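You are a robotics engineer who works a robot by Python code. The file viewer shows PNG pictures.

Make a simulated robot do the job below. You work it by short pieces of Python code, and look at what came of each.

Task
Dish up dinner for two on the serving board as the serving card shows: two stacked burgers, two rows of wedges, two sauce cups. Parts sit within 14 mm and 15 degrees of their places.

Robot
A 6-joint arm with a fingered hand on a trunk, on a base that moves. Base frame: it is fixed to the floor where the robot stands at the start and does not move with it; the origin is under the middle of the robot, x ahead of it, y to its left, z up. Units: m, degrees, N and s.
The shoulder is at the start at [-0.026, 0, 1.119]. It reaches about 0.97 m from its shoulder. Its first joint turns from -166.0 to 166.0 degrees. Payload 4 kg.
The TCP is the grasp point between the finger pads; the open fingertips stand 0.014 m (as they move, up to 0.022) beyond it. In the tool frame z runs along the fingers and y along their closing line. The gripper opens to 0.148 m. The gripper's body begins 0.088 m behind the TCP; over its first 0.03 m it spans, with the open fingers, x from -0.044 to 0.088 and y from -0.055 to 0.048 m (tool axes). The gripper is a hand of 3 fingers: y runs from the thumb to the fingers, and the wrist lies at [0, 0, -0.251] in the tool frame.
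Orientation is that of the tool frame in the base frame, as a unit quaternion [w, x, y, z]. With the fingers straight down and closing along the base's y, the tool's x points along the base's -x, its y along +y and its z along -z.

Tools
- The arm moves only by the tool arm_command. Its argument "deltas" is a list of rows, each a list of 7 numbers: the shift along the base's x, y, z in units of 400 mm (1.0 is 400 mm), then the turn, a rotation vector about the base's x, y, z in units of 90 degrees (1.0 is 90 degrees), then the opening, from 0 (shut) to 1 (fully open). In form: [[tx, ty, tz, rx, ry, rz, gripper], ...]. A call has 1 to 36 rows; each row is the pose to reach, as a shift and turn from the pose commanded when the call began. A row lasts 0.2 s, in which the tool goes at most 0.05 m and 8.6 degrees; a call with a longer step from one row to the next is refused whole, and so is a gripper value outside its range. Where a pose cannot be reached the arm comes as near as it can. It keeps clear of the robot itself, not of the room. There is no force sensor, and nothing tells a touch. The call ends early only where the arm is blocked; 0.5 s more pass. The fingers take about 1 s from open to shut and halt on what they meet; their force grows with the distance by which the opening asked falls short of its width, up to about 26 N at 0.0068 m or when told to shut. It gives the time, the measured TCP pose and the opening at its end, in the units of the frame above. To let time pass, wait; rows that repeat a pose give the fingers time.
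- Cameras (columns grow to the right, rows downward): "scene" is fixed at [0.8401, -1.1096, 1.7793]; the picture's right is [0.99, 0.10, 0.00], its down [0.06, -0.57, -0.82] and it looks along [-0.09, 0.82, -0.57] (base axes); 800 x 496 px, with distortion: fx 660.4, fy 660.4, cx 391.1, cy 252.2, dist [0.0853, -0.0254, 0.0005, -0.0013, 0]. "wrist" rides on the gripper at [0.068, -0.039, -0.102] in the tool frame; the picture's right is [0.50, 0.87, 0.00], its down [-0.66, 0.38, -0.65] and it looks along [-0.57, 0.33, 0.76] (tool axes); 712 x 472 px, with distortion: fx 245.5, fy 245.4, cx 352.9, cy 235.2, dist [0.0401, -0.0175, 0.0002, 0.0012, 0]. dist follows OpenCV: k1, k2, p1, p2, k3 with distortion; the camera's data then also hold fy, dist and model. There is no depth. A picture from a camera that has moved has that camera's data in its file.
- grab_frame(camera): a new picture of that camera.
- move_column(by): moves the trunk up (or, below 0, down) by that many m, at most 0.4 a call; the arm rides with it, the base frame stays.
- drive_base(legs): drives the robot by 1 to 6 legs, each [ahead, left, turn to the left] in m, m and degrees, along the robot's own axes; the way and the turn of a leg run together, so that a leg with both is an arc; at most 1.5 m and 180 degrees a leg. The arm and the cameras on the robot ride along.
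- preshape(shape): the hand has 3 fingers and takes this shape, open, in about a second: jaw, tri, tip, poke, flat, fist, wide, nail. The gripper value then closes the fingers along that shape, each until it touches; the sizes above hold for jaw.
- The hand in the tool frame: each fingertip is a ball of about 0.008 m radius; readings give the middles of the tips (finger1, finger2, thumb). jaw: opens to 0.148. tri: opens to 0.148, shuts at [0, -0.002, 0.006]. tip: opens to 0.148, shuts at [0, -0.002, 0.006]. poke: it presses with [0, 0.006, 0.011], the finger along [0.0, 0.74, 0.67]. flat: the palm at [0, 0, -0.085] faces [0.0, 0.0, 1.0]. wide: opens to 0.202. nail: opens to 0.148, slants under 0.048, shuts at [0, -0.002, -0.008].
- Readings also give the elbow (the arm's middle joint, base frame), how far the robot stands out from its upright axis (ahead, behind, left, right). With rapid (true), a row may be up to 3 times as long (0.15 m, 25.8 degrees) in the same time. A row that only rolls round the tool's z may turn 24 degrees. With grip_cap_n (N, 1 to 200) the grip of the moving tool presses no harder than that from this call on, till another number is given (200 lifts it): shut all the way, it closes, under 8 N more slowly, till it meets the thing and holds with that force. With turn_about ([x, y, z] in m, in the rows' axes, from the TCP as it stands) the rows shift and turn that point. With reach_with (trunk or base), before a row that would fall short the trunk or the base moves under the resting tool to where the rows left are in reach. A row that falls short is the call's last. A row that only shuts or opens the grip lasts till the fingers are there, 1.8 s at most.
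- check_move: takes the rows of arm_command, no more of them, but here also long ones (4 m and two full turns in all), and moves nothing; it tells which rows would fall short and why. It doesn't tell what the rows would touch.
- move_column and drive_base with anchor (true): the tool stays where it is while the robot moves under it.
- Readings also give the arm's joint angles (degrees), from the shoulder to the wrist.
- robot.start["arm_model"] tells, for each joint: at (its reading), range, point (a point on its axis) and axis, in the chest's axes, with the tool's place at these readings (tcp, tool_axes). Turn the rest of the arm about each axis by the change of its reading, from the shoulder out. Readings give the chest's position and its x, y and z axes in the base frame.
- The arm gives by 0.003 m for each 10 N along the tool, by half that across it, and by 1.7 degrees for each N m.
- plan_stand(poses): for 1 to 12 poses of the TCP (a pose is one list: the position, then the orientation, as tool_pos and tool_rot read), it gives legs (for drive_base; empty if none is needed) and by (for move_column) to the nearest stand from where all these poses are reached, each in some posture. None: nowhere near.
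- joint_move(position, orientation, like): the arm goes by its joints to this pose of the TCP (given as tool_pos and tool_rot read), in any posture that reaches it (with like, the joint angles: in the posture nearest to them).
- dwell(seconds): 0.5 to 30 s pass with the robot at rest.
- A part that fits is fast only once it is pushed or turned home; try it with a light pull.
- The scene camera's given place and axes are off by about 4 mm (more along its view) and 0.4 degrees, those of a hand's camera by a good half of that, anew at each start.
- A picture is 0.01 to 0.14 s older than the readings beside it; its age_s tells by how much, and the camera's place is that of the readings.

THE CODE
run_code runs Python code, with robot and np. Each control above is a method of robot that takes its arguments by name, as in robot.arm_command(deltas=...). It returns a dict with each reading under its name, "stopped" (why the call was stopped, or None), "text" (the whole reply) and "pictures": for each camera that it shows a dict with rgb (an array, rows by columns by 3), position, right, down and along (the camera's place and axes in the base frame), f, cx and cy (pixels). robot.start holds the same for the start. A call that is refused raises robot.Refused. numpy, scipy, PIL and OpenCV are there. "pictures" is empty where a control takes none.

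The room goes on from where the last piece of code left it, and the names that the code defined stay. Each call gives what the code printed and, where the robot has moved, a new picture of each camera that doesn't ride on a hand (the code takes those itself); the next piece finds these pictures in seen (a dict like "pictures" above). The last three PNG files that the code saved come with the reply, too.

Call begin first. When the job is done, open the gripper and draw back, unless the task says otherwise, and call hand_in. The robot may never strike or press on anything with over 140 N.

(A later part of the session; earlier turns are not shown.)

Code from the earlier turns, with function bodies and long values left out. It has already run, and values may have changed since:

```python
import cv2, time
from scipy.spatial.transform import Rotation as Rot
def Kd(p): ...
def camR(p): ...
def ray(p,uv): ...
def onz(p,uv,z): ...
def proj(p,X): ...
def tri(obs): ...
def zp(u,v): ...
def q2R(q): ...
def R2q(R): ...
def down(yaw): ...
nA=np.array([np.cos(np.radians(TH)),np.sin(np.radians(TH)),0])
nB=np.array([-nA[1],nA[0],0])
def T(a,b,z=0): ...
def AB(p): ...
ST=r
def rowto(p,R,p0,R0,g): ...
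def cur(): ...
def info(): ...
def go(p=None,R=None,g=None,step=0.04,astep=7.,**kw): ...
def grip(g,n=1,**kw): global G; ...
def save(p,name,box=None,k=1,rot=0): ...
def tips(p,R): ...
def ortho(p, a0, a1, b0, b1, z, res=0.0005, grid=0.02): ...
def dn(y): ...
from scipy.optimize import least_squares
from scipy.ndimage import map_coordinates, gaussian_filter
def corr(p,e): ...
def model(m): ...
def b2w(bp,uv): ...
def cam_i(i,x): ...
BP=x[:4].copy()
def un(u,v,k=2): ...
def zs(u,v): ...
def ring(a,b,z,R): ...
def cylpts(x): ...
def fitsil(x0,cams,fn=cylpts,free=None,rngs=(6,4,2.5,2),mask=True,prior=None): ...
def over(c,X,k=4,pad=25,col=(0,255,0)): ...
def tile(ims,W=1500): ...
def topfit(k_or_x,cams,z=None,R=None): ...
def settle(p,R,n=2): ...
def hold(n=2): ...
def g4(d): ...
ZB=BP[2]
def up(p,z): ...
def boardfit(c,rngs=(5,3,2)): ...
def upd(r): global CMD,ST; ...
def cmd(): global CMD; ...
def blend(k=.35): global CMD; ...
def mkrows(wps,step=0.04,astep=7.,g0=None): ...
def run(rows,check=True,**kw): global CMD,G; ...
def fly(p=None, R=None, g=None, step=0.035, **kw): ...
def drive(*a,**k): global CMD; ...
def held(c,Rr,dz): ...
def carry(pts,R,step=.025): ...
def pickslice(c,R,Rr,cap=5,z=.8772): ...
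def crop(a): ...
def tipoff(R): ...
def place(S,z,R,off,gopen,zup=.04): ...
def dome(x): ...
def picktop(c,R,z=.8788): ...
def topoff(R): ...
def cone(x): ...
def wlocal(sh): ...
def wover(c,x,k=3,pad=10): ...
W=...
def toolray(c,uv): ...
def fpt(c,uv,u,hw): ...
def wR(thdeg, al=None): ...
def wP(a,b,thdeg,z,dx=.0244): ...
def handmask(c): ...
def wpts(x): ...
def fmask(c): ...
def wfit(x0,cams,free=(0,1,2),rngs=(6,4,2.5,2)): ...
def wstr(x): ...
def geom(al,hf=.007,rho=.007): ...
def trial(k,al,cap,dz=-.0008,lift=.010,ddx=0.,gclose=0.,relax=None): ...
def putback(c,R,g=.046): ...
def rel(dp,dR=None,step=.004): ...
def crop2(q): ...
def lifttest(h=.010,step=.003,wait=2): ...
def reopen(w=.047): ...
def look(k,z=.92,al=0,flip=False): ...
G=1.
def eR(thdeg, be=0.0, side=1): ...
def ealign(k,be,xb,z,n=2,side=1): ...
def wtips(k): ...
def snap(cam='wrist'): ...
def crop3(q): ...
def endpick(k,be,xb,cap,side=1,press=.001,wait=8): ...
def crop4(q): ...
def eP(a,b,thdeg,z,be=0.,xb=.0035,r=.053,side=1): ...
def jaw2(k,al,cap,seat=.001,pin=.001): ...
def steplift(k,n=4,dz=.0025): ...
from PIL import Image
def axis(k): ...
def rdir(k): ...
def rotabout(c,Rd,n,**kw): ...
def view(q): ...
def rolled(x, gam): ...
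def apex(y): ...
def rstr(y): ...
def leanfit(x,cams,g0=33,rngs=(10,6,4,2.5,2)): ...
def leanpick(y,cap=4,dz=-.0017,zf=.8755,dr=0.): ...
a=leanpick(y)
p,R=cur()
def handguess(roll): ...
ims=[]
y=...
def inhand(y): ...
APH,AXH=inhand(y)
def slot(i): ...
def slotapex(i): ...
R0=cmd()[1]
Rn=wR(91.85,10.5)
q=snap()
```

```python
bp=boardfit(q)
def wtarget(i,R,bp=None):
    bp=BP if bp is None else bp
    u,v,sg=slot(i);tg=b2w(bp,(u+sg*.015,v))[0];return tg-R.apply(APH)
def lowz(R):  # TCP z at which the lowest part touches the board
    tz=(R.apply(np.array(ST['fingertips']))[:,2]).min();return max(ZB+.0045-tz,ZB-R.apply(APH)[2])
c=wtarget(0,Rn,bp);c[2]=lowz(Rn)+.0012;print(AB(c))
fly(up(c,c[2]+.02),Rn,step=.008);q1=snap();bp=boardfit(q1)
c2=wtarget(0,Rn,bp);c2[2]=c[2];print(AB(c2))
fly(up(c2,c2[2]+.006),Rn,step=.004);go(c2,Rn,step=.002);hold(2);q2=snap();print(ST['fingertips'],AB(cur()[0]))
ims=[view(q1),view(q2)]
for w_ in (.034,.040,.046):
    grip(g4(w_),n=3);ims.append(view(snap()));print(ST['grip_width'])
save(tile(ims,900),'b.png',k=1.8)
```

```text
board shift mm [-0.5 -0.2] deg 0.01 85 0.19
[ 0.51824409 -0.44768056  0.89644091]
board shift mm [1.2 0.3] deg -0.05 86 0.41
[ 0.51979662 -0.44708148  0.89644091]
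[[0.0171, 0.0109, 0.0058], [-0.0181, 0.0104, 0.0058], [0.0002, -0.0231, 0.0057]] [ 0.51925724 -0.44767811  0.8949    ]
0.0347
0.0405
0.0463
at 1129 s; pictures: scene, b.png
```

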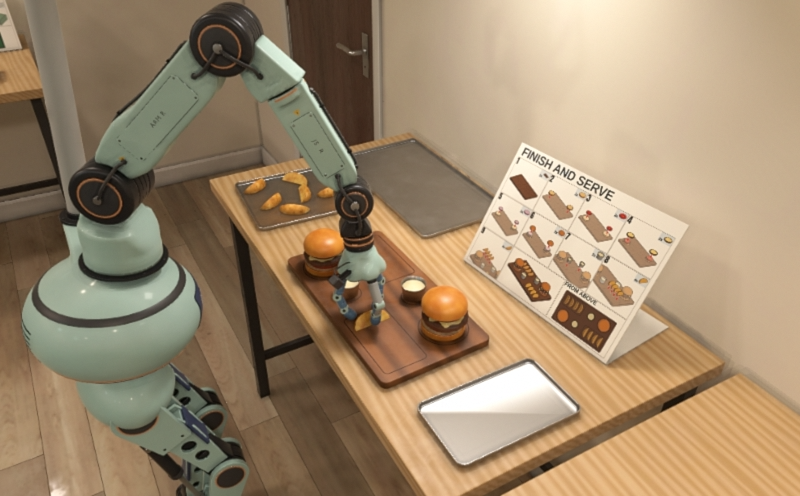

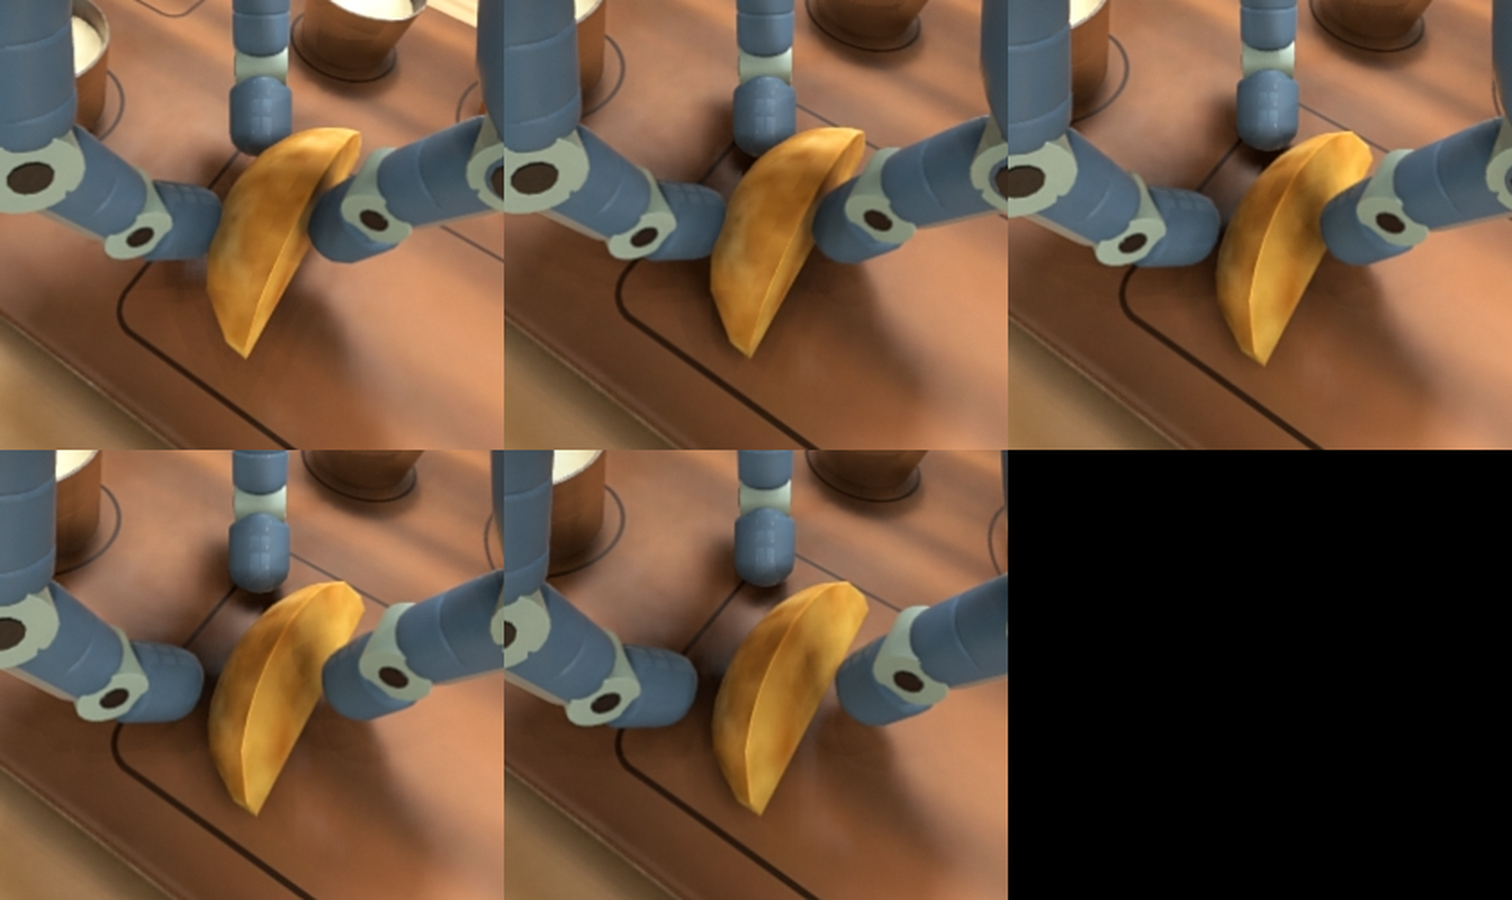

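```python
rel([0,0,.035],step=.007);hold(2)
def w2b(bp,a,b):
    c,s=np.cos(bp[3]),np.sin(bp[3]);da,db=a-bp[0],b-bp[1];return np.array([da*s-db*c,da*c+db*s])
PL={}
def checkslot(i,q,bp=None):
    bp=BP if bp is None else bp
    u,v,sg=slot(i);t=AB(b2w(bp,(u+sg*.015,v))[0]);x=np.r_[t[0],t[1],bp[3]+sg*np.pi/2,ZB,W[8][4:8]]
    x,e=wfit(PL.get(i,x),[fmask(q)],rngs=(12,8,5,3,2));PL[i]=x
    cc=x[:2]+.015*np.array([np.cos(x[2]),np.sin(x[2])]);d=w2b(bp,*cc)-[u,v]
    print('slot',i,'err uv mm',np.round(d*1000,1),'deg',round(np.degrees(x[2]-bp[3]-sg*np.pi/2),1),'res',round(e,2));return x
q=snap();bp=boardfit(q);x=checkslot(0,q,bp);save(wover(q,x,k=3,pad=40),'b.png')
go(up(cur()[0],.97));go(T(.60,-.39,.98),dn(0));go(T(.66,-.2,.98));fly(T(.62,.10,1.02),dn(0),g=1.)
q=snap();save(ortho(q,.42,.78,-.06,.28,.869,res=.0004),'a.png')
```

```text
board shift mm [-1.  0.] deg 0.33 88 0.49
slot 0 err uv mm [1.6 0.8] deg 0.4 res 0.2
at 1137 s; pictures: scene, b.png, a.png
```

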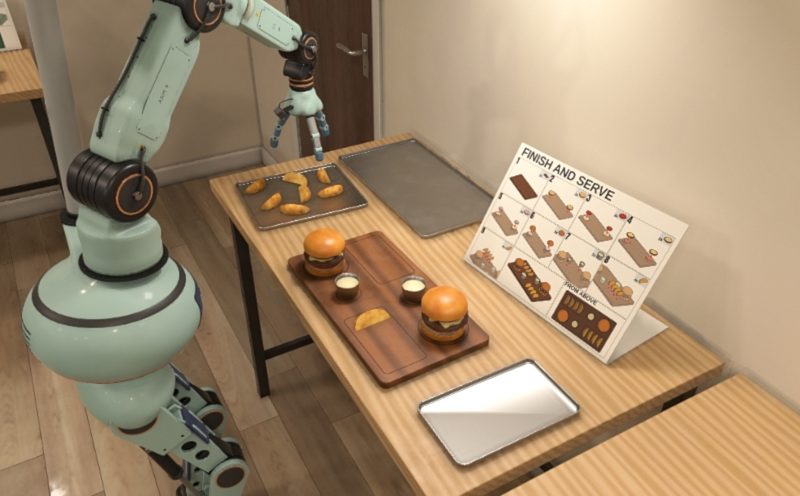

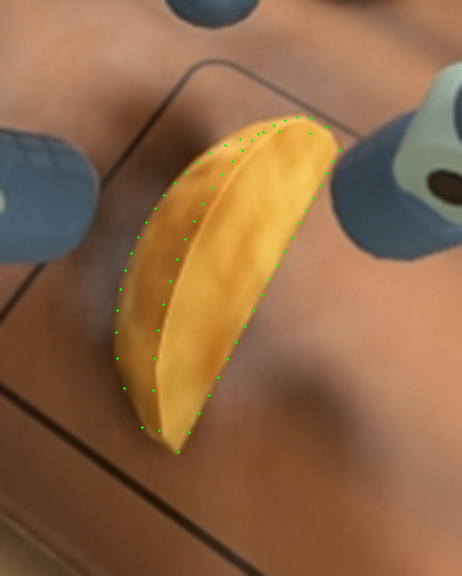

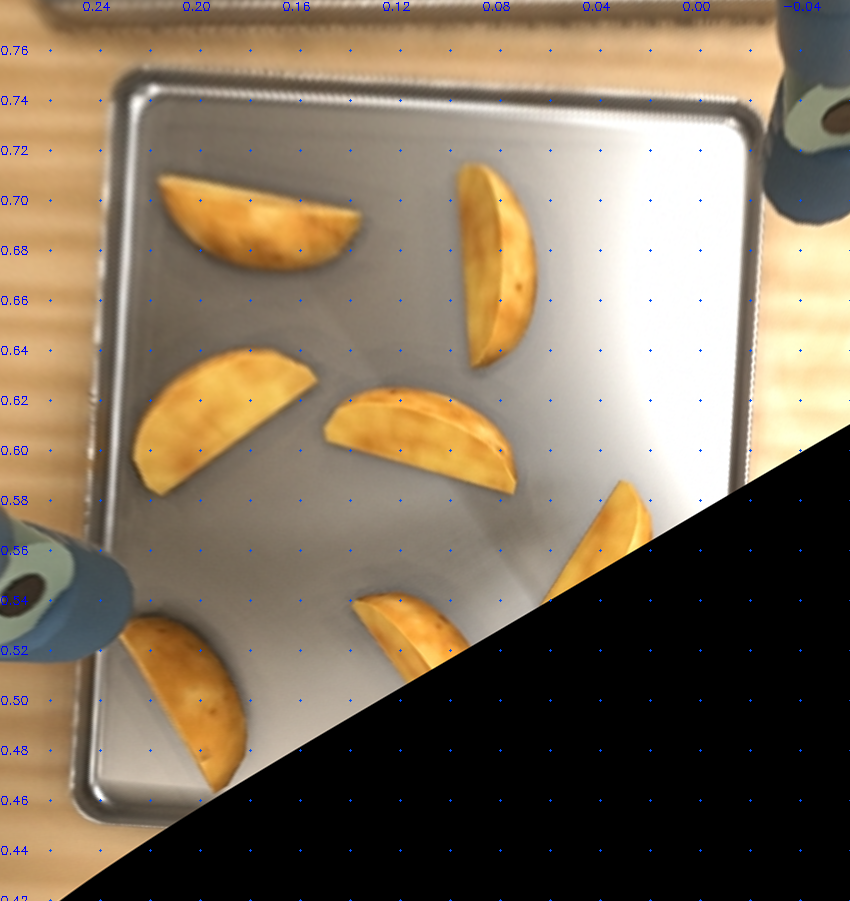

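```python
QT=fmask(q);print(AB(q['position']))
def rimline(c,p0,p1,out,z=.878,rng=.010):
    p0,p1,out=map(np.array,(p0,p1,out));ts=np.linspace(0,1,25);ds=np.arange(-rng,rng,.0002)
    lab=cv2.cvtColor(c['rgb'],cv2.COLOR_RGB2LAB).astype(float);ch=gaussian_filter(lab[...,2],.6);P=[]
    for t in ts:
        m=p0+(p1-p0)*t;X=np.array([T(*(m+out*d),z) for d in ds]);uv=proj(c,X)
        if uv.min()<3 or uv[:,0].max()>708 or uv[:,1].max()>468: continue
        if c['hm'][uv[:,1].astype(int),uv[:,0].astype(int)].mean()>.3: continue
        v=map_coordinates(ch,[uv[:,1],uv[:,0]],order=1);g=v[8:]-v[:-8];P.append(m+out*ds[4:-4][g.argmax()])
    P=np.array(P);a0=np.arctan2(out[1],out[0])
    s=least_squares(lambda x:P@[np.cos(x[0]),np.sin(x[0])]-x[1],[a0,np.median(P@out)],loss='cauchy',f_scale=.0005)
    print('n',len(P),'out deg',round(np.degrees(s.x[0]),2),'d',round(s.x[1],4),'med',round(np.median(abs(s.fun))*1000,2));return s.x
RIM={'R':rimline(QT,(.61,-.018),(.68,-.022),(0,-1)),'L':rimline(QT,(.47,.245),(.72,.232),(0,1)),'F':rimline(QT,(.745,.20),(.735,.0),(1,0))}
def rimd(n,a,b): t,d=RIM[n];return a*np.cos(t)+b*np.sin(t)-d
print('w8 start',rimd('R',.6696,-.0123),'lean',rimd('R',.6691,-.0335))
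for k in (1,2,3,5,6):
    W[k],e=wfit(W[k],[QT],rngs=(6,4,3,2));print(k,wstr(W[k]),round(e,2))
im=ortho(QT,.42,.78,-.06,.28,.878,res=.0004)
for n in RIM:
    t,d=RIM[n]
    for s in np.arange(-1,1,.01):
        a,b=d*np.cos(t)-s*np.sin(t),d*np.sin(t)+s*np.cos(t);cv2.circle(im,(int((.28-b)/.0004),int((.78-a)/.0004)),1,(0,255,0),-1)
save(im,'a.png')
```

```text
[0.55124955 0.06342158 1.12065801]
n 25 out deg -93.56 d -0.0204 med 0.12
n 20 out deg 86.67 d 0.2729 med 0.16
n 25 out deg -3.11 d 0.7344 med 0.17
w8 start -0.008915439759996986 lean 0.012274662179823027
1 [0.4964 0.2147] th -58.7 z 0.8690 [] 0.22
2 [0.6045 0.1844] th 36.1 z 0.8690 [] 0.18
3 [0.7025 0.1737] th 168.8 z 0.8690 [] 0.18
5 [0.5931 0.1124] th -16.2 z 0.8690 [] 0.18
6 [0.6721 0.0949] th -85.9 z 0.8690 [] 0.21
at 1137 s; pictures: a.png
```

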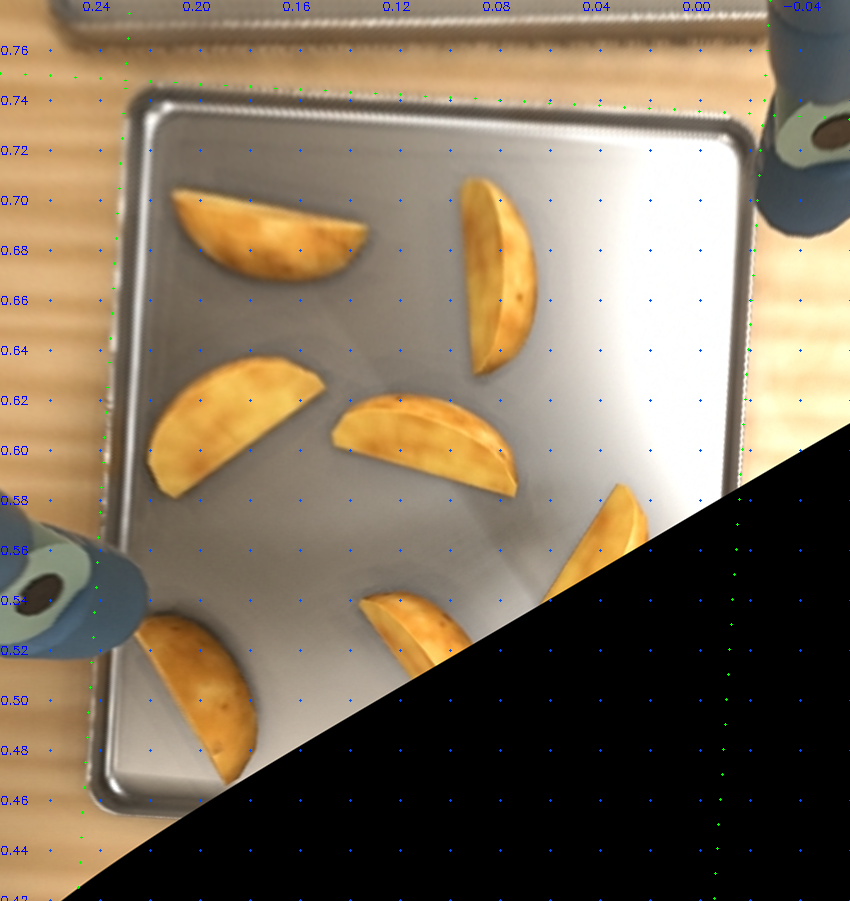

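```python
def handth():
    R=cmd()[1];v=R.apply([1.,0,0]);t=np.degrees(np.arctan2(v@nB,v@nA))-90;return t   # skin direction of the grip
def handax(): 
    v=cmd()[1].apply([1.,0,0]);v[2]=0;return v/np.linalg.norm(v)
print(wR(30,20).apply([1,0,0]),-np.sin(np.radians(30))*nA+np.cos(np.radians(30))*nB)
def turnto(p,yaw0,yaw1,g=None):
    n=int(max(1,np.ceil(abs(yaw1-yaw0)/60)));p0=cmd()[0]
    run(mkrows([(p0+(p-p0)*i/n,dn(yaw0+(yaw1-yaw0)*i/n),g) for i in range(1,n+1)],step=.035))
turnto(T(.68,.17,.96),0,79,g4(.047))
q=look(3);print(info())
jaw2(3,25,3);print(wtips(3).tolist());ims=[view(snap())]
def fc():  # finger centre, on the commanded pose
    return tips(*cmd())[:2].mean(0)
def tilt(d,n=None): rotabout(fc(),Rot.from_rotvec(handax()*np.radians(d)),n or int(np.ceil(abs(d)/2)));hold(2)
tilt(9);ims.append(view(snap()));print(wtips(3).tolist(),ST['grip_width']);print(info())
save(tile(ims),'b.png',k=2)
```

```text
[-0.90031877  0.4352311   0.        ] [-0.90031877  0.4352311   0.        ]
wedge 3 [0.7049 0.174 ] th 168.8 z 0.8690 [] 0.2
t 1140.8 tcpAB [0.6826 0.1782 0.9219] rot [ 0.1 -0.1 78.6] w 0.0484 J [-31.6, 51.1, 0.0, 66.9, -3.5, 56.9, -135.4] base [ 0.15  -0.158] -0.3
None
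rt 0.026701095338455653
[[0.0443, 0.024, 0.873], [0.0454, -0.0222, 0.8726], [0.009, 0.0009, 0.8893]]
0.0254 [[0.0143, 0.0087, 0.0053], [-0.0151, 0.0096, 0.0035], [0.0003, -0.0213, 0.006]]
0.0265 [[0.0151, 0.0089, 0.0035], [-0.0146, 0.0092, 0.0052], [0.0003, -0.0213, 0.006]]
[[0.041, 0.0154, 0.8747], [0.0406, -0.0144, 0.8731], [0.0126, 0.0005, 0.8853]]
[[0.0414, 0.0155, 0.8741], [0.0409, -0.0147, 0.8742], [0.0141, 0.0003, 0.8896]] 0.0268
t 1152.9 tcpAB [0.6699 0.1805 0.8826] rot [-29.2 -18.1  83.8] w 0.0268 J [-42.2, 47.0, 0.0, 94.6, -71.1, 32.1, -65.9] base [ 0.15  -0.158] -0.3
None
at 1153 s; pictures: scene, b.png
```

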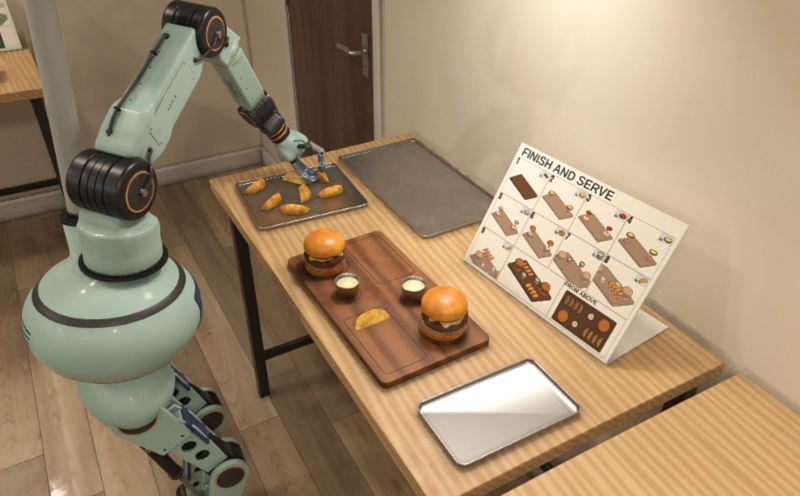

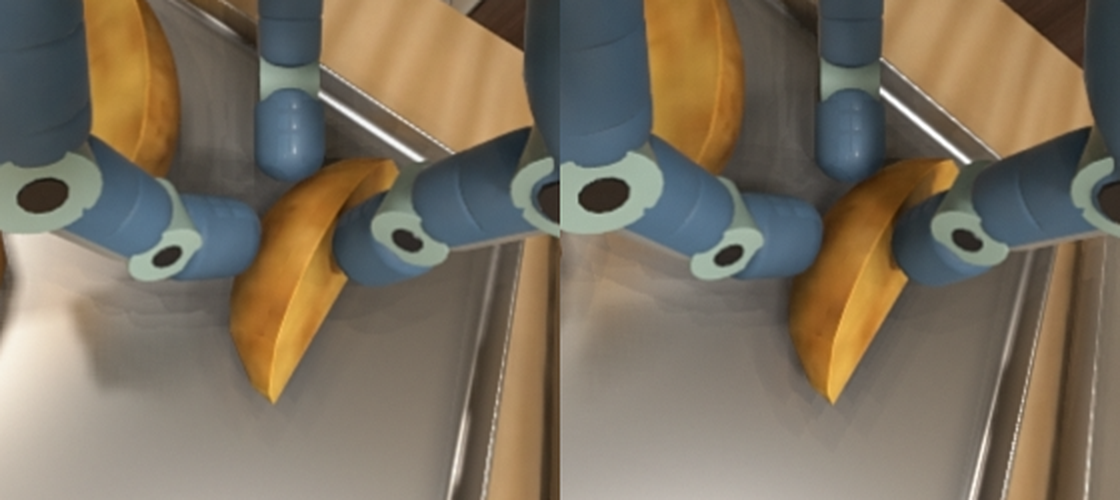

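```python
def rimvec(n): t,d=RIM[n];return np.cos(t)*nA+np.sin(t)*nB
def rimpt(n,d,s):
    t,d0=RIM[n];return np.array([(d0+d)*np.cos(t)-s*np.sin(t),(d0+d)*np.sin(t)+s*np.cos(t)])
def rims(n,a,b): t,d=RIM[n];return -a*np.sin(t)+b*np.cos(t)
def wrap(x): return (x+180)%360-180
def slide(ab,th,step=.004,astep=2.5):
    p,R=cmd();c=fc();c1=T(ab[0],ab[1],c[2]);dth=wrap(th-handth());n=int(max(1,np.ceil(np.linalg.norm(c1-c)/step),np.ceil(abs(dth)/astep)));rows=[]
    for i in range(1,n+1):
        Q=Rot.from_euler('z',dth*i/n,degrees=True);rows.append((c+(c1-c)*i/n+Q.apply(p-c),Q*R,G))
    run(rows);hold(2)
def fz(z=.8750):
    d=z-tips(*cur())[:2,2].mean()
    if abs(d)>.0005: rel([0,0,d],step=.002);hold(2)
def rtips(n):
    t=AB(tips(*cur()));return np.round([[rimd(n,*p[:2]),rims(n,*p[:2]),p[2]] for p in t],4).tolist(),ST['grip_width']
def rimth(n): return np.degrees(RIM[n][0])+180
fz();ims=[view(snap())]
s=rims('F',*AB(fc())[:2])-.012
slide(rimpt('F',-.047,s),rimth('F'));ims.append(view(snap()));print(rtips('F'))
tilt(15);ims.append(view(snap()));print(rtips('F'));print(info())
save(tile(ims),'b.png',k=2)
```

```text
([[-0.0466, 0.1911, 0.8742], [-0.0471, 0.2208, 0.8734], [-0.0228, 0.2059, 0.8885]], 0.0261)
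([[-0.0458, 0.1903, 0.874], [-0.0461, 0.22, 0.8733], [-0.0265, 0.205, 0.8941]], 0.0258)
t 1158.7 tcpAB [0.7014 0.1671 0.8827] rot [-43.6 -25.   97.1] w 0.0258 J [-40.9, 48.9, 0.0, 101.4, -112.0, 37.4, -33.8] base [ 0.15  -0.158] -0.3
None
at 1159 s; pictures: scene, b.png
```

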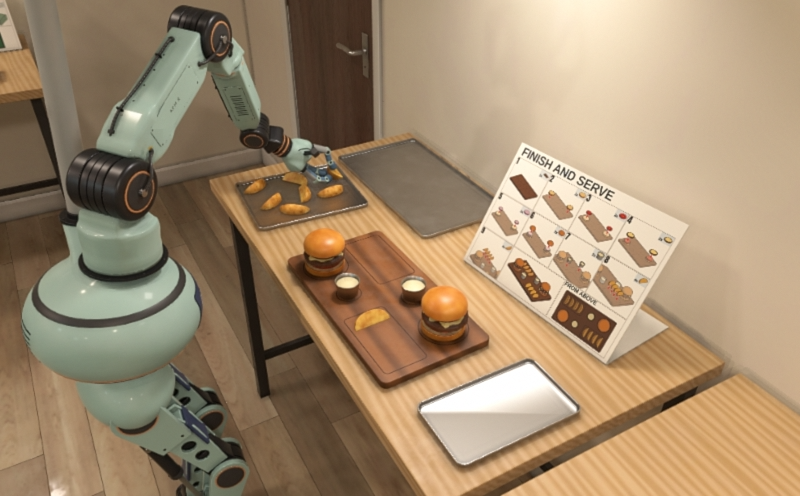

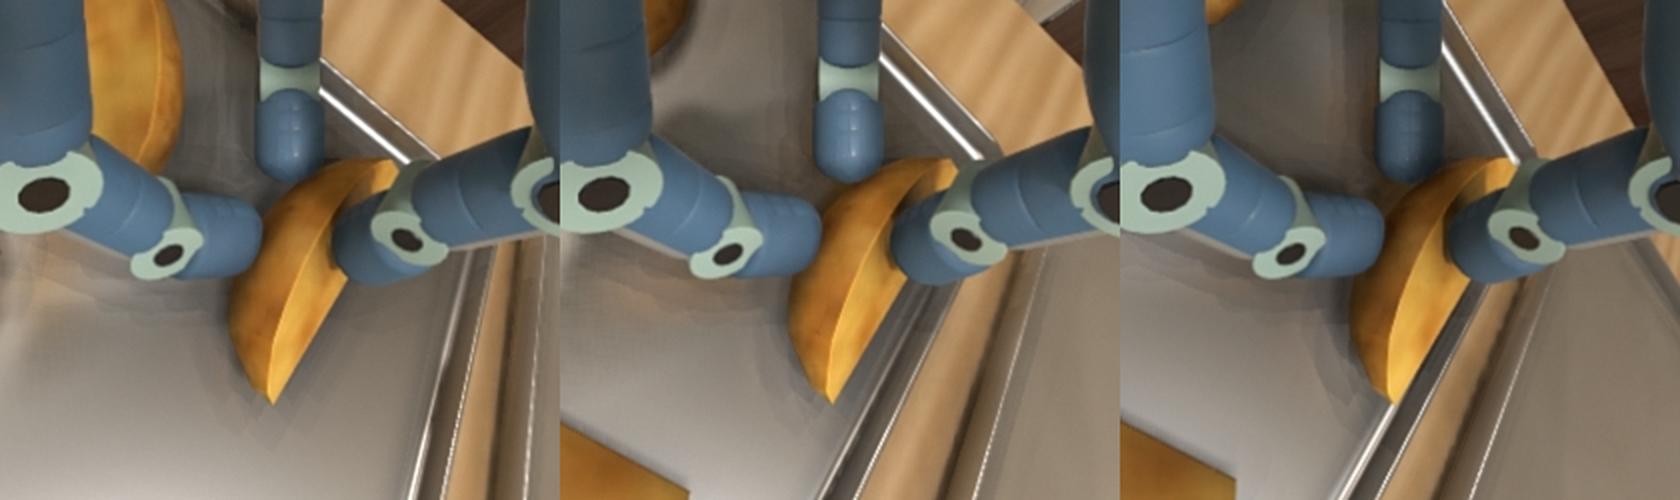

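```python
def rollfit(q,gs=(20,24,28,32,36),show=True):
    t=np.radians(handth());c=AB(tips(*cur())[:2].mean(0));x=np.r_[c[0]-.038*np.cos(t),c[1]-.038*np.sin(t),t,.869,W[8][4:8]];best=None
    for g in gs:
        try: y,e=wfit(rolled(x,g),[q],free=(0,1,2),rngs=(10,6,4,2.5,2))
        except ValueError: continue
        if show: print(rstr(y),round(e,3))
        if best is None or e<best[1]: best=(y,e)
    return best
def skinpt(y): ap=apex(y);return ap[:2]+.030*np.cos(y[8])*np.array([np.cos(y[2]),np.sin(y[2])])
q=fmask(snap());y,e=rollfit(q,(16,20,24,28,32,36));print(rimd('F',*apex(y)[:2]),rimd('F',*skinpt(y)))
y2,e=wfit(y,[q],free=(0,1,2,3,8),rngs=(4,3,2));print(rstr(y2),e)
save(tile([wover(q,y,k=3,pad=25),wover(q,y2,k=3,pad=25)]),'b.png',k=1.3)
```

```text
apex [0.7375 0.1659 0.8773] th -185.5 roll 16.0 pitch 0.0 skin z 0.8690 0.098
apex [0.7332 0.1662 0.8793] th -180.5 roll 20.0 pitch 0.0 skin z 0.8690 0.484
apex [0.7326 0.1656 0.8812] th -182.5 roll 24.0 pitch 0.0 skin z 0.8690 0.616
apex [0.7318 0.1651 0.8831] th -184.1 roll 28.0 pitch 0.0 skin z 0.8690 0.41
apex [0.7309 0.1645 0.8849] th -185.4 roll 32.0 pitch 0.0 skin z 0.8690 0.195
apex [0.73   0.1641 0.8866] th -186.6 roll 36.0 pitch 0.0 skin z 0.8690 0.334
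-0.007047302952133405 -0.03586001320899579
apex [0.7278 0.1636 0.8884] th -185.3 roll 27.1 pitch 0.0 skin z 0.8747 0.16776885704526517
at 1159 s; pictures: b.png
```

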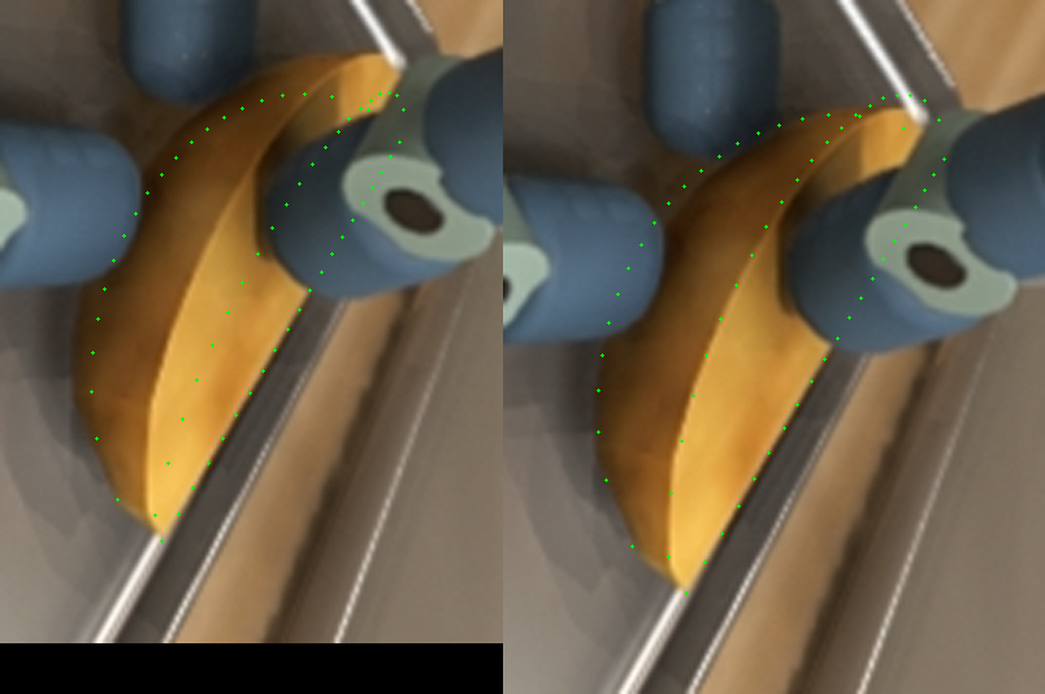

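```python
def leanrelease(n,k):
    s=rims(n,*AB(fc())[:2]);th=handth();w_=ST['grip_width']
    p,R=cmd();go(p+[0,0,.003],R,g=g4(max(.030,w_+.009)),step=.001);hold(3);v=view(snap())
    rel([0,0,.025],step=.005)
    ab=rimpt(n,.017,s);W[k]=np.r_[ab,np.radians(th),.869,W[8][4:8]]
    fly(wP(ab[0],ab[1],th,.925,.025),wR(th,0),g=g4(.047))
    q=fmask(snap());return q,v
def leanfit(x,cams,gs=(23,26,29,32,35,38,41),rngs=(10,6,4,2.5,2)):
    out=[]
    for g in gs:
        try: y,e=wfit(rolled(x,g),cams,free=(0,1,2),rngs=rngs);out.append((e,g,y))
        except ValueError: continue
    print([(g,round(e,2)) for e,g,y in out]);e,g,y=min(out,key=lambda o:o[0]);return y,e
fz(.8745);ims=[]
for d in (.012,.011):
    rel(rimvec('F')*d,step=.002);hold(2);ims.append(view(snap()));print(rtips('F'))
q,v=leanrelease('F',3);ims.append(v)
y,e=leanfit(W[3],[q]);print(rstr(y),rimd('F',*apex(y)[:2]))
save(tile(ims),'a.png',k=1.6);save(wover(q,y,k=3,pad=50),'b.png')
```

```text
([[-0.0351, 0.1918, 0.8732], [-0.0345, 0.219, 0.8748], [-0.0166, 0.2049, 0.8939]], 0.0227)
([[-0.0247, 0.1935, 0.8752], [-0.0247, 0.2198, 0.874], [-0.0061, 0.2063, 0.8937]], 0.0234)
[(23, np.float64(0.49)), (26, np.float64(0.39)), (29, np.float64(0.22)), (32, np.float64(0.2)), (35, np.float64(0.29)), (38, np.float64(0.31)), (41, np.float64(0.31))]
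apex [0.7595 0.1622 0.8849] th -185.1 roll 32.0 pitch 0.0 skin z 0.8690 0.015184536131456872
at 1170 s; pictures: scene, a.png, b.png
```

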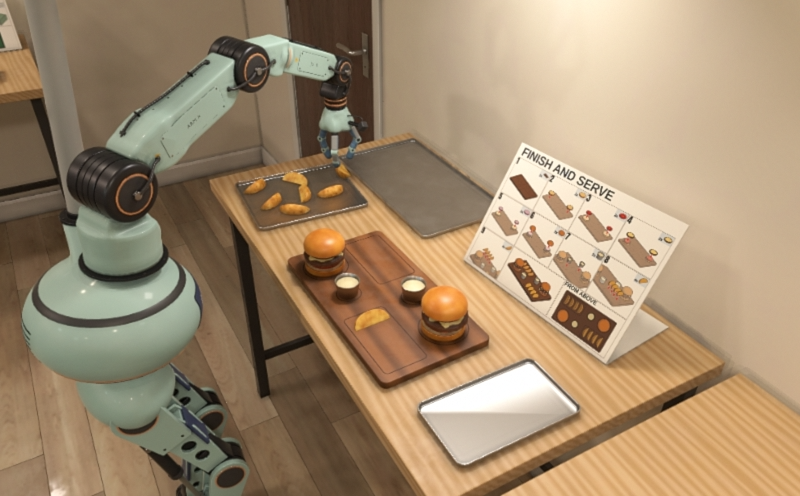

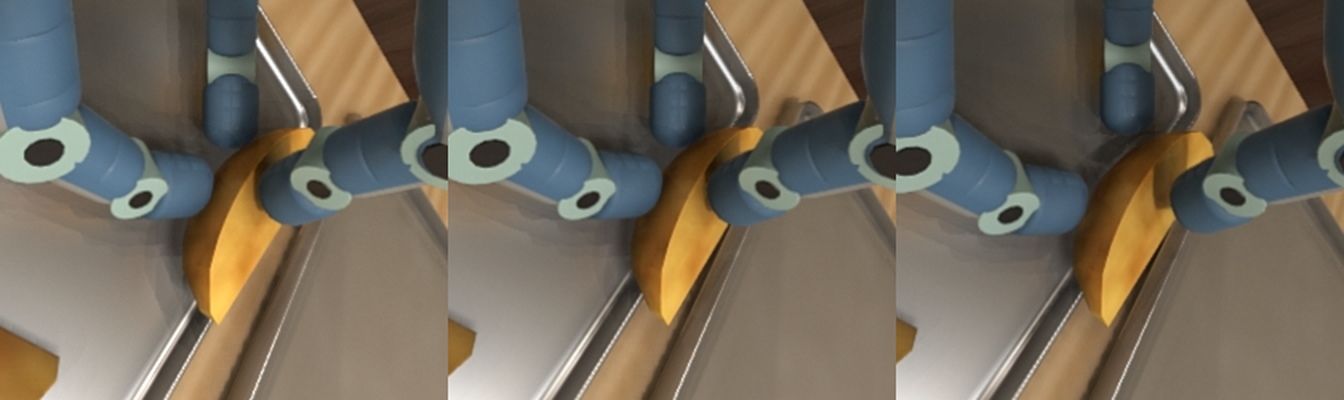

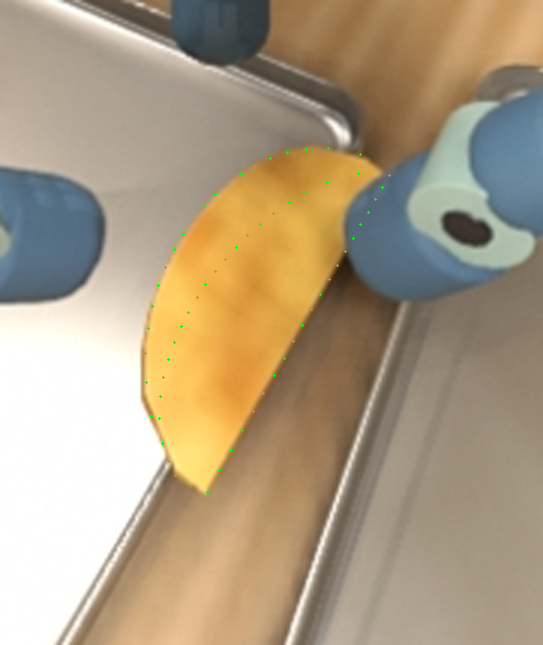

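```python
def leanpick(y,cap=4,zt=.8825,zf=.8755,dr=0.,w0=.047):
    ap=apex(y);th=np.degrees(y[2]);A=np.arcsin((zt-zf)/.0385);al=np.degrees(A);R=wR(th,al)
    r=-.0065+.0257*np.cos(A)+.006*np.sin(A)+dr;z=zt-.0257*np.sin(A)+.006*np.cos(A);c=wP(ap[0],ap[1],th,z,r)
    fly(up(c,.912),R,g=g4(w0),step=.012);fly(up(c,z+.008),R,step=.006);c=c+np.clip(up(c,z+.008)-cur()[0],-.002,.002);go(c,R,step=.003);hold(2);print(AB(tips(*cur())).round(4).tolist())
    a=snap();grip(g4(.039),n=2,grip_cap_n=cap);grip(0,n=1);hold(6);print(ST['grip_width'],ST['fingertips'])
    ims=[view(a),view(snap())]
    rel([0,0,.004],step=.002);rel([0,0,.010],step=.003);hold(2);ims.append(view(snap()));print(ST['grip_width'],ST['fingertips'])
    return ims
def heldfit(q,gs=(-25,-10,10,25)):
    out=[]
    for g in gs:
        try: y,e=wfit(handguess(g),[q],free=(0,1,2,3,8),rngs=(14,10,6,4,2.5,2));out.append((e,g,y))
        except ValueError: pass
    e,g,y=min(out,key=lambda o:o[0]);print([(round(np.degrees(o[2][8])),round(o[0],2)) for o in out],rstr(y));return y
ims=leanpick(y,zt=.884,w0=.044)
upd(robot.dwell(seconds=2));q=fmask(snap());ims.append(view(q));print(ST['grip_width'],ST['fingertips'])
y=heldfit(q);print(inhand(y))
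save(tile(ims,1200),'a.png',k=1.5);save(wover(q,y,k=3,pad=30),'b.png')
```

```text
[[0.7227, 0.1395, 0.875], [0.7277, 0.1924, 0.8762], [0.7677, 0.1625, 0.885]]
0.0325 [[0.0185, 0.0112, 0.0046], [-0.019, 0.011, 0.0054], [-0.0002, -0.0222, 0.0049]]
0.0127 [[0.01, 0.0075, 0.0049], [-0.0097, 0.0071, 0.0053], [-0.0008, -0.0115, 0.0048]]
0.0127 [[0.01, 0.0075, 0.0049], [-0.0097, 0.0071, 0.0053], [0.0, -0.0124, 0.005]]
[(7, np.float64(0.16)), (21, np.float64(0.18)), (13, np.float64(0.17)), (-33, np.float64(0.71))] apex [0.7637 0.1584 0.8846] th 179.2 roll 6.9 pitch 0.0 skin z 0.8810
(array([ 0.00383667, -0.02264276,  0.0208273 ]), array([ 0.99718559, -0.07329052,  0.01579205]))
at 1183 s; pictures: scene, a.png, b.png
```

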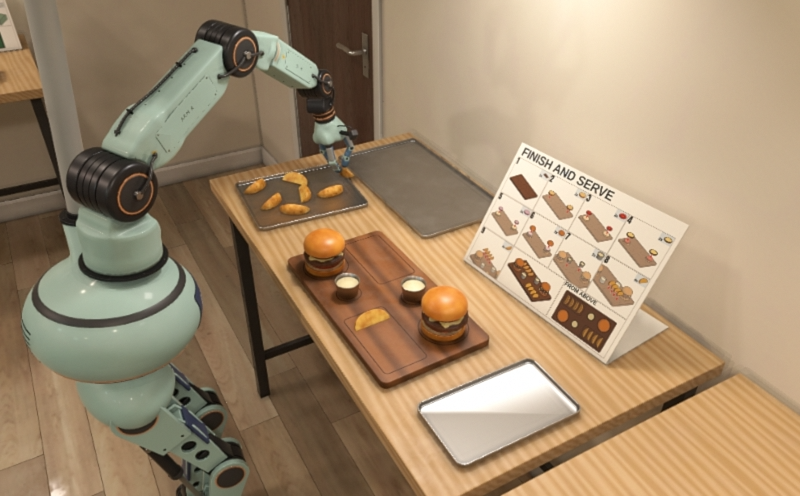

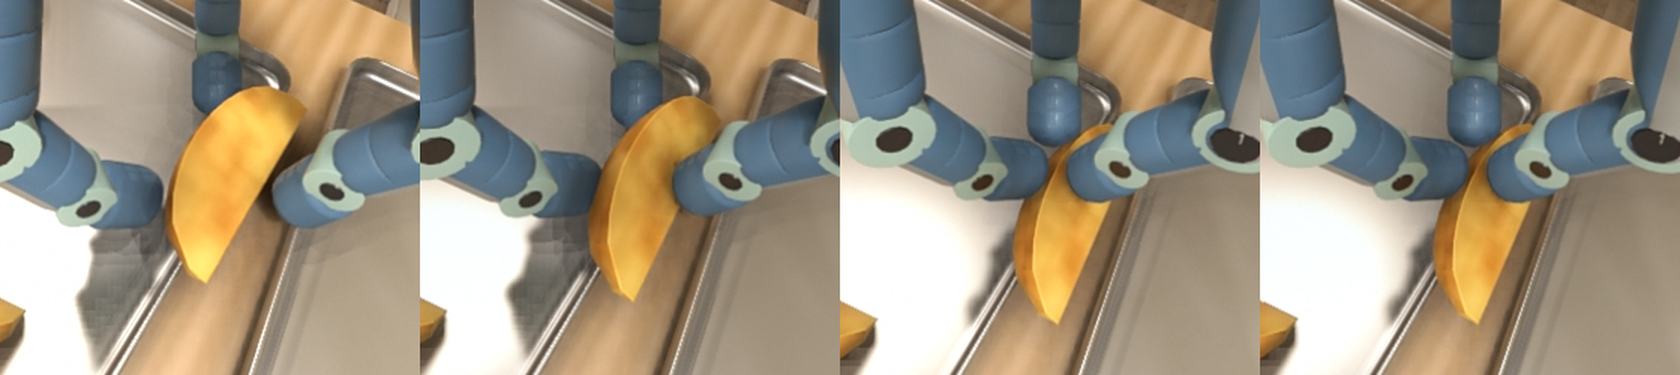

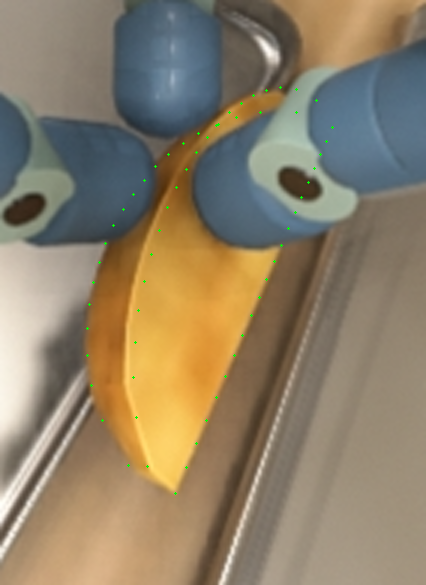

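```python
rel([0,0,-.007],step=.002);hold(1);ims=[view(snap())]
for w_ in (.026,.034,.044):
    grip(g4(w_),n=3);ims.append(view(snap()))
rel([0,0,.025],step=.005);th=handth();fly(wP(.76,.162,th,.925,.02),wR(th,0),g=g4(.047))
q=fmask(snap());save(tile(ims,1200),'a.png',k=1.5);save(view(q),'b.png',k=4)
```

```text
at 1191 s; pictures: scene, a.png, b.png
```

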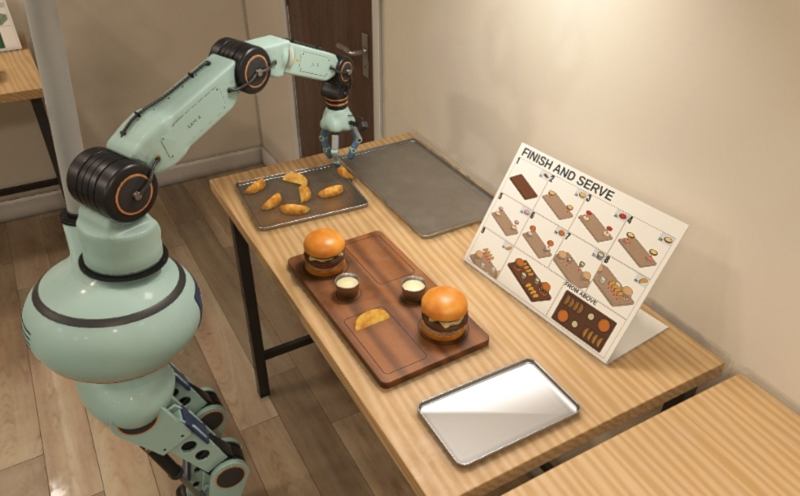

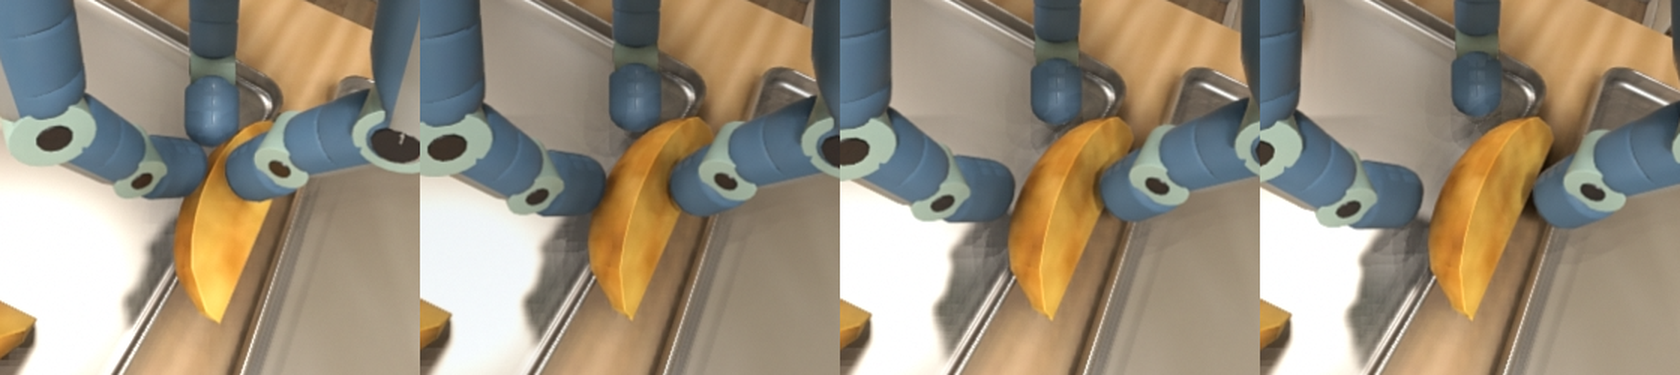

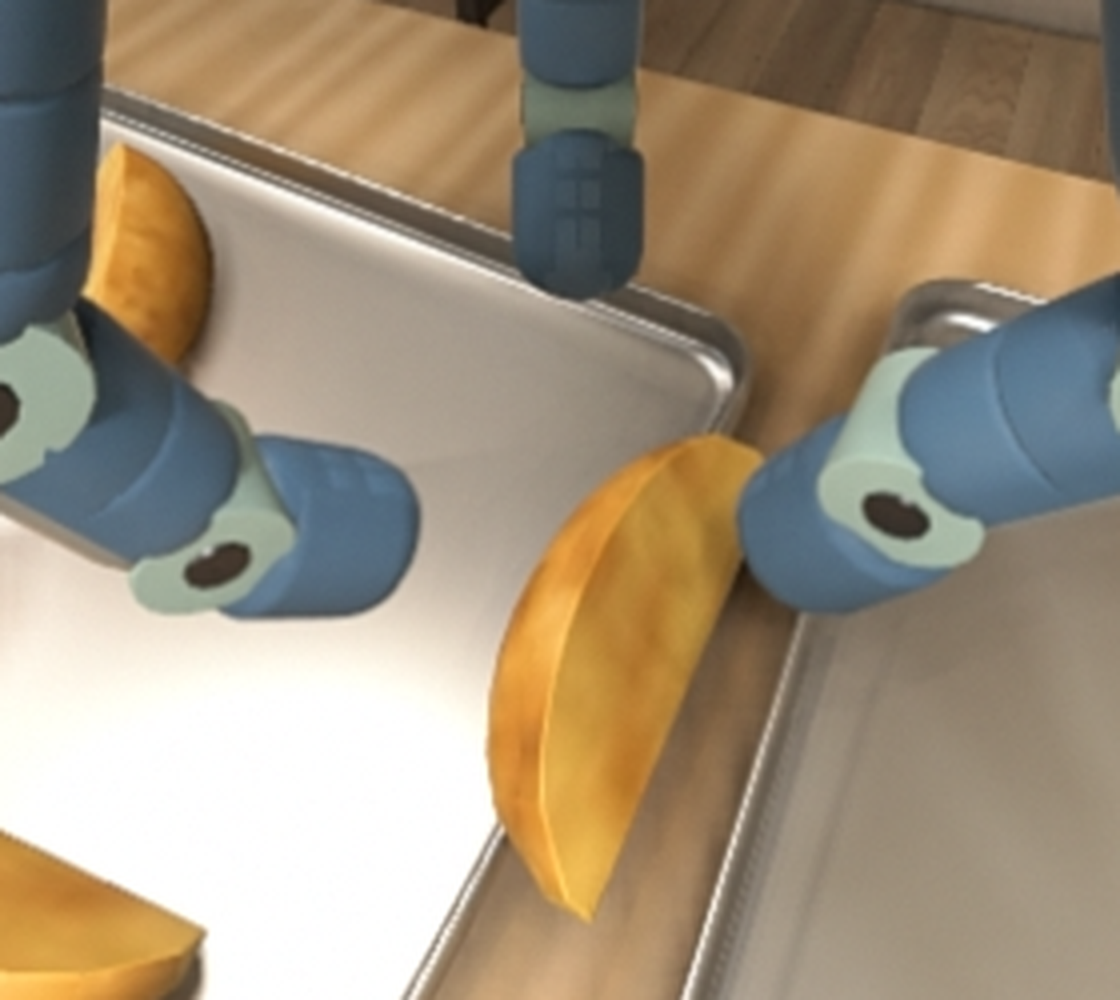

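```python
x=np.r_[.765,.160,np.radians(178),.879,W[8][4:8],0.,0.]
y,e=wfit(x,[q],free=(0,1,2,3),rngs=(14,10,6,4,2.5,2));print(rstr(y),e,rimd('F',*apex(y)[:2]))
y2,e=wfit(y,[q],free=(0,1,2,3,8,9),rngs=(4,2.5,2));print(rstr(y2),e)
save(tile([wover(q,y,k=3,pad=30),wover(q,y2,k=3,pad=30)]),'b.png',k=1.3)
save(ortho(q,.70,.82,.10,.24,.878,res=.0002),'a.png')
```

```text
apex [0.7629 0.1587 0.876 ] th 178.9 roll 0.0 pitch 0.0 skin z 0.8760 0.19958065139830589 0.01870451481521551
apex [0.7628 0.1588 0.8755] th 178.9 roll 1.2 pitch -1.5 skin z 0.8749 0.18565701411238744
at 1191 s; pictures: b.png, a.png
```

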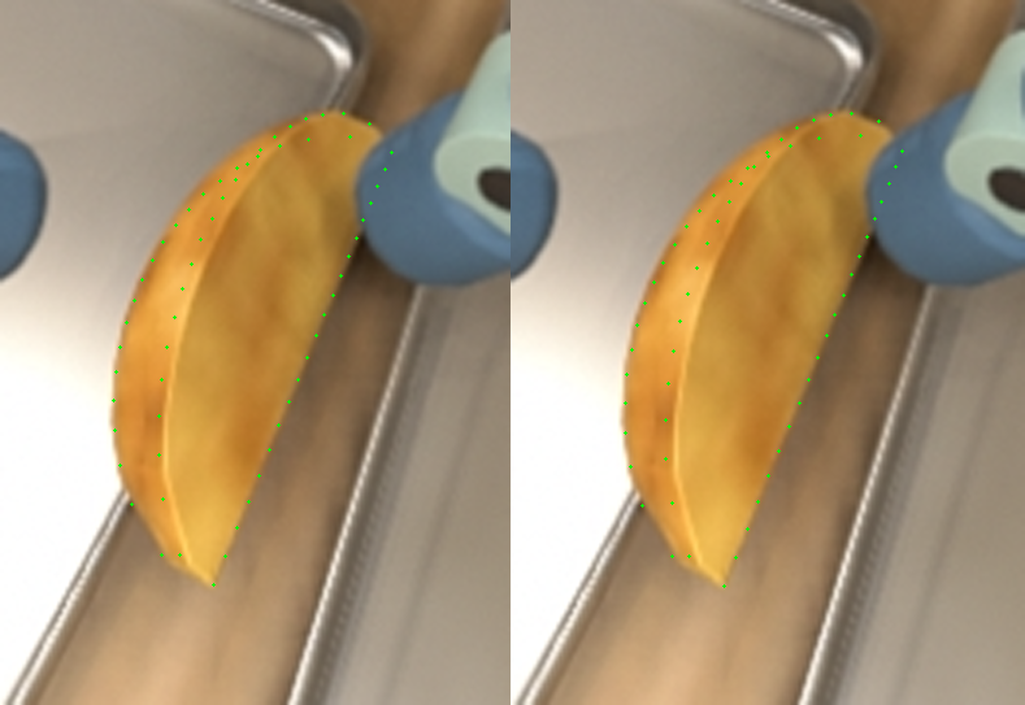

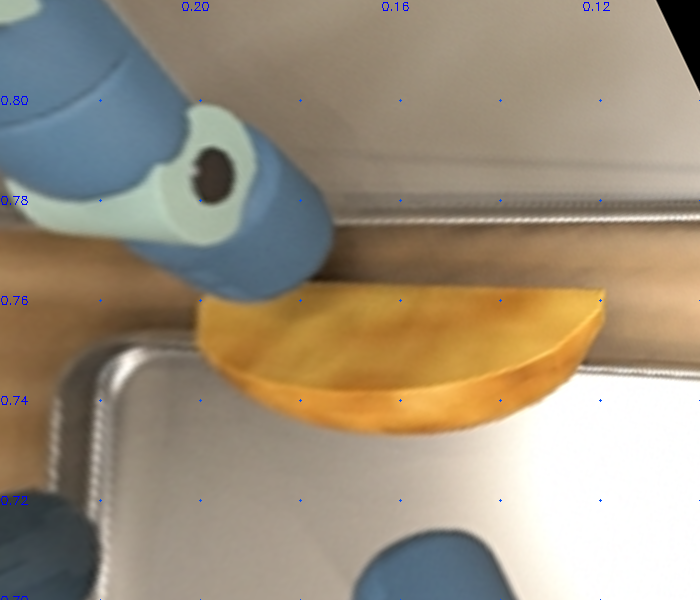

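```python
def leangrip(y,cap=4,zt=.8805,zf=.8745,dr=0.,w0=.047):
    ap=apex(y);th=np.degrees(y[2]);A=np.arcsin((zt-zf)/.0385);al=np.degrees(A);R=wR(th,al)
    r=-.0065+.0257*np.cos(A)+.006*np.sin(A)+dr;z=zt-.0257*np.sin(A)+.006*np.cos(A);c=wP(ap[0],ap[1],th,z,r)
    fly(up(c,.912),R,g=g4(w0),step=.012);fly(up(c,z+.008),R,step=.006);c=c+np.clip(up(c,z+.008)-cur()[0],-.002,.002);go(c,R,step=.003);hold(2);print(AB(tips(*cur())).round(4).tolist())
    a=snap()
    if w0>.043: grip(g4(.039),n=2,grip_cap_n=cap)
    grip(0,n=1,grip_cap_n=cap);hold(6);print(ST['grip_width'],ST['fingertips'],AB(tips(*cur())).round(4).tolist())
    return [view(a),view(snap())]
ims=leangrip(y,zt=.8805,zf=.8745,dr=.002,w0=.041)
q=fmask(snap());y=heldfit(q)
save(tile(ims,1200),'a.png',k=2);save(wover(q,y,k=3,pad=30),'b.png')
```

```text
[[0.7287, 0.1338, 0.8732], [0.7289, 0.1846, 0.8735], [0.7702, 0.1585, 0.879]]
0.0289 [[0.0172, 0.0099, 0.0061], [-0.0183, 0.0113, 0.0052], [-0.0001, -0.024, 0.0055]] [[0.7322, 0.1423, 0.8741], [0.7313, 0.1779, 0.8746], [0.7658, 0.1591, 0.8799]]
[(-1, np.float64(0.28)), (-5, np.float64(0.28)), (-5, np.float64(0.32)), (-4, np.float64(0.3))] apex [0.7645 0.1598 0.8746] th 179.2 roll -5.5 pitch 0.0 skin z 0.8774
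at 1198 s; pictures: scene, a.png, b.png
```

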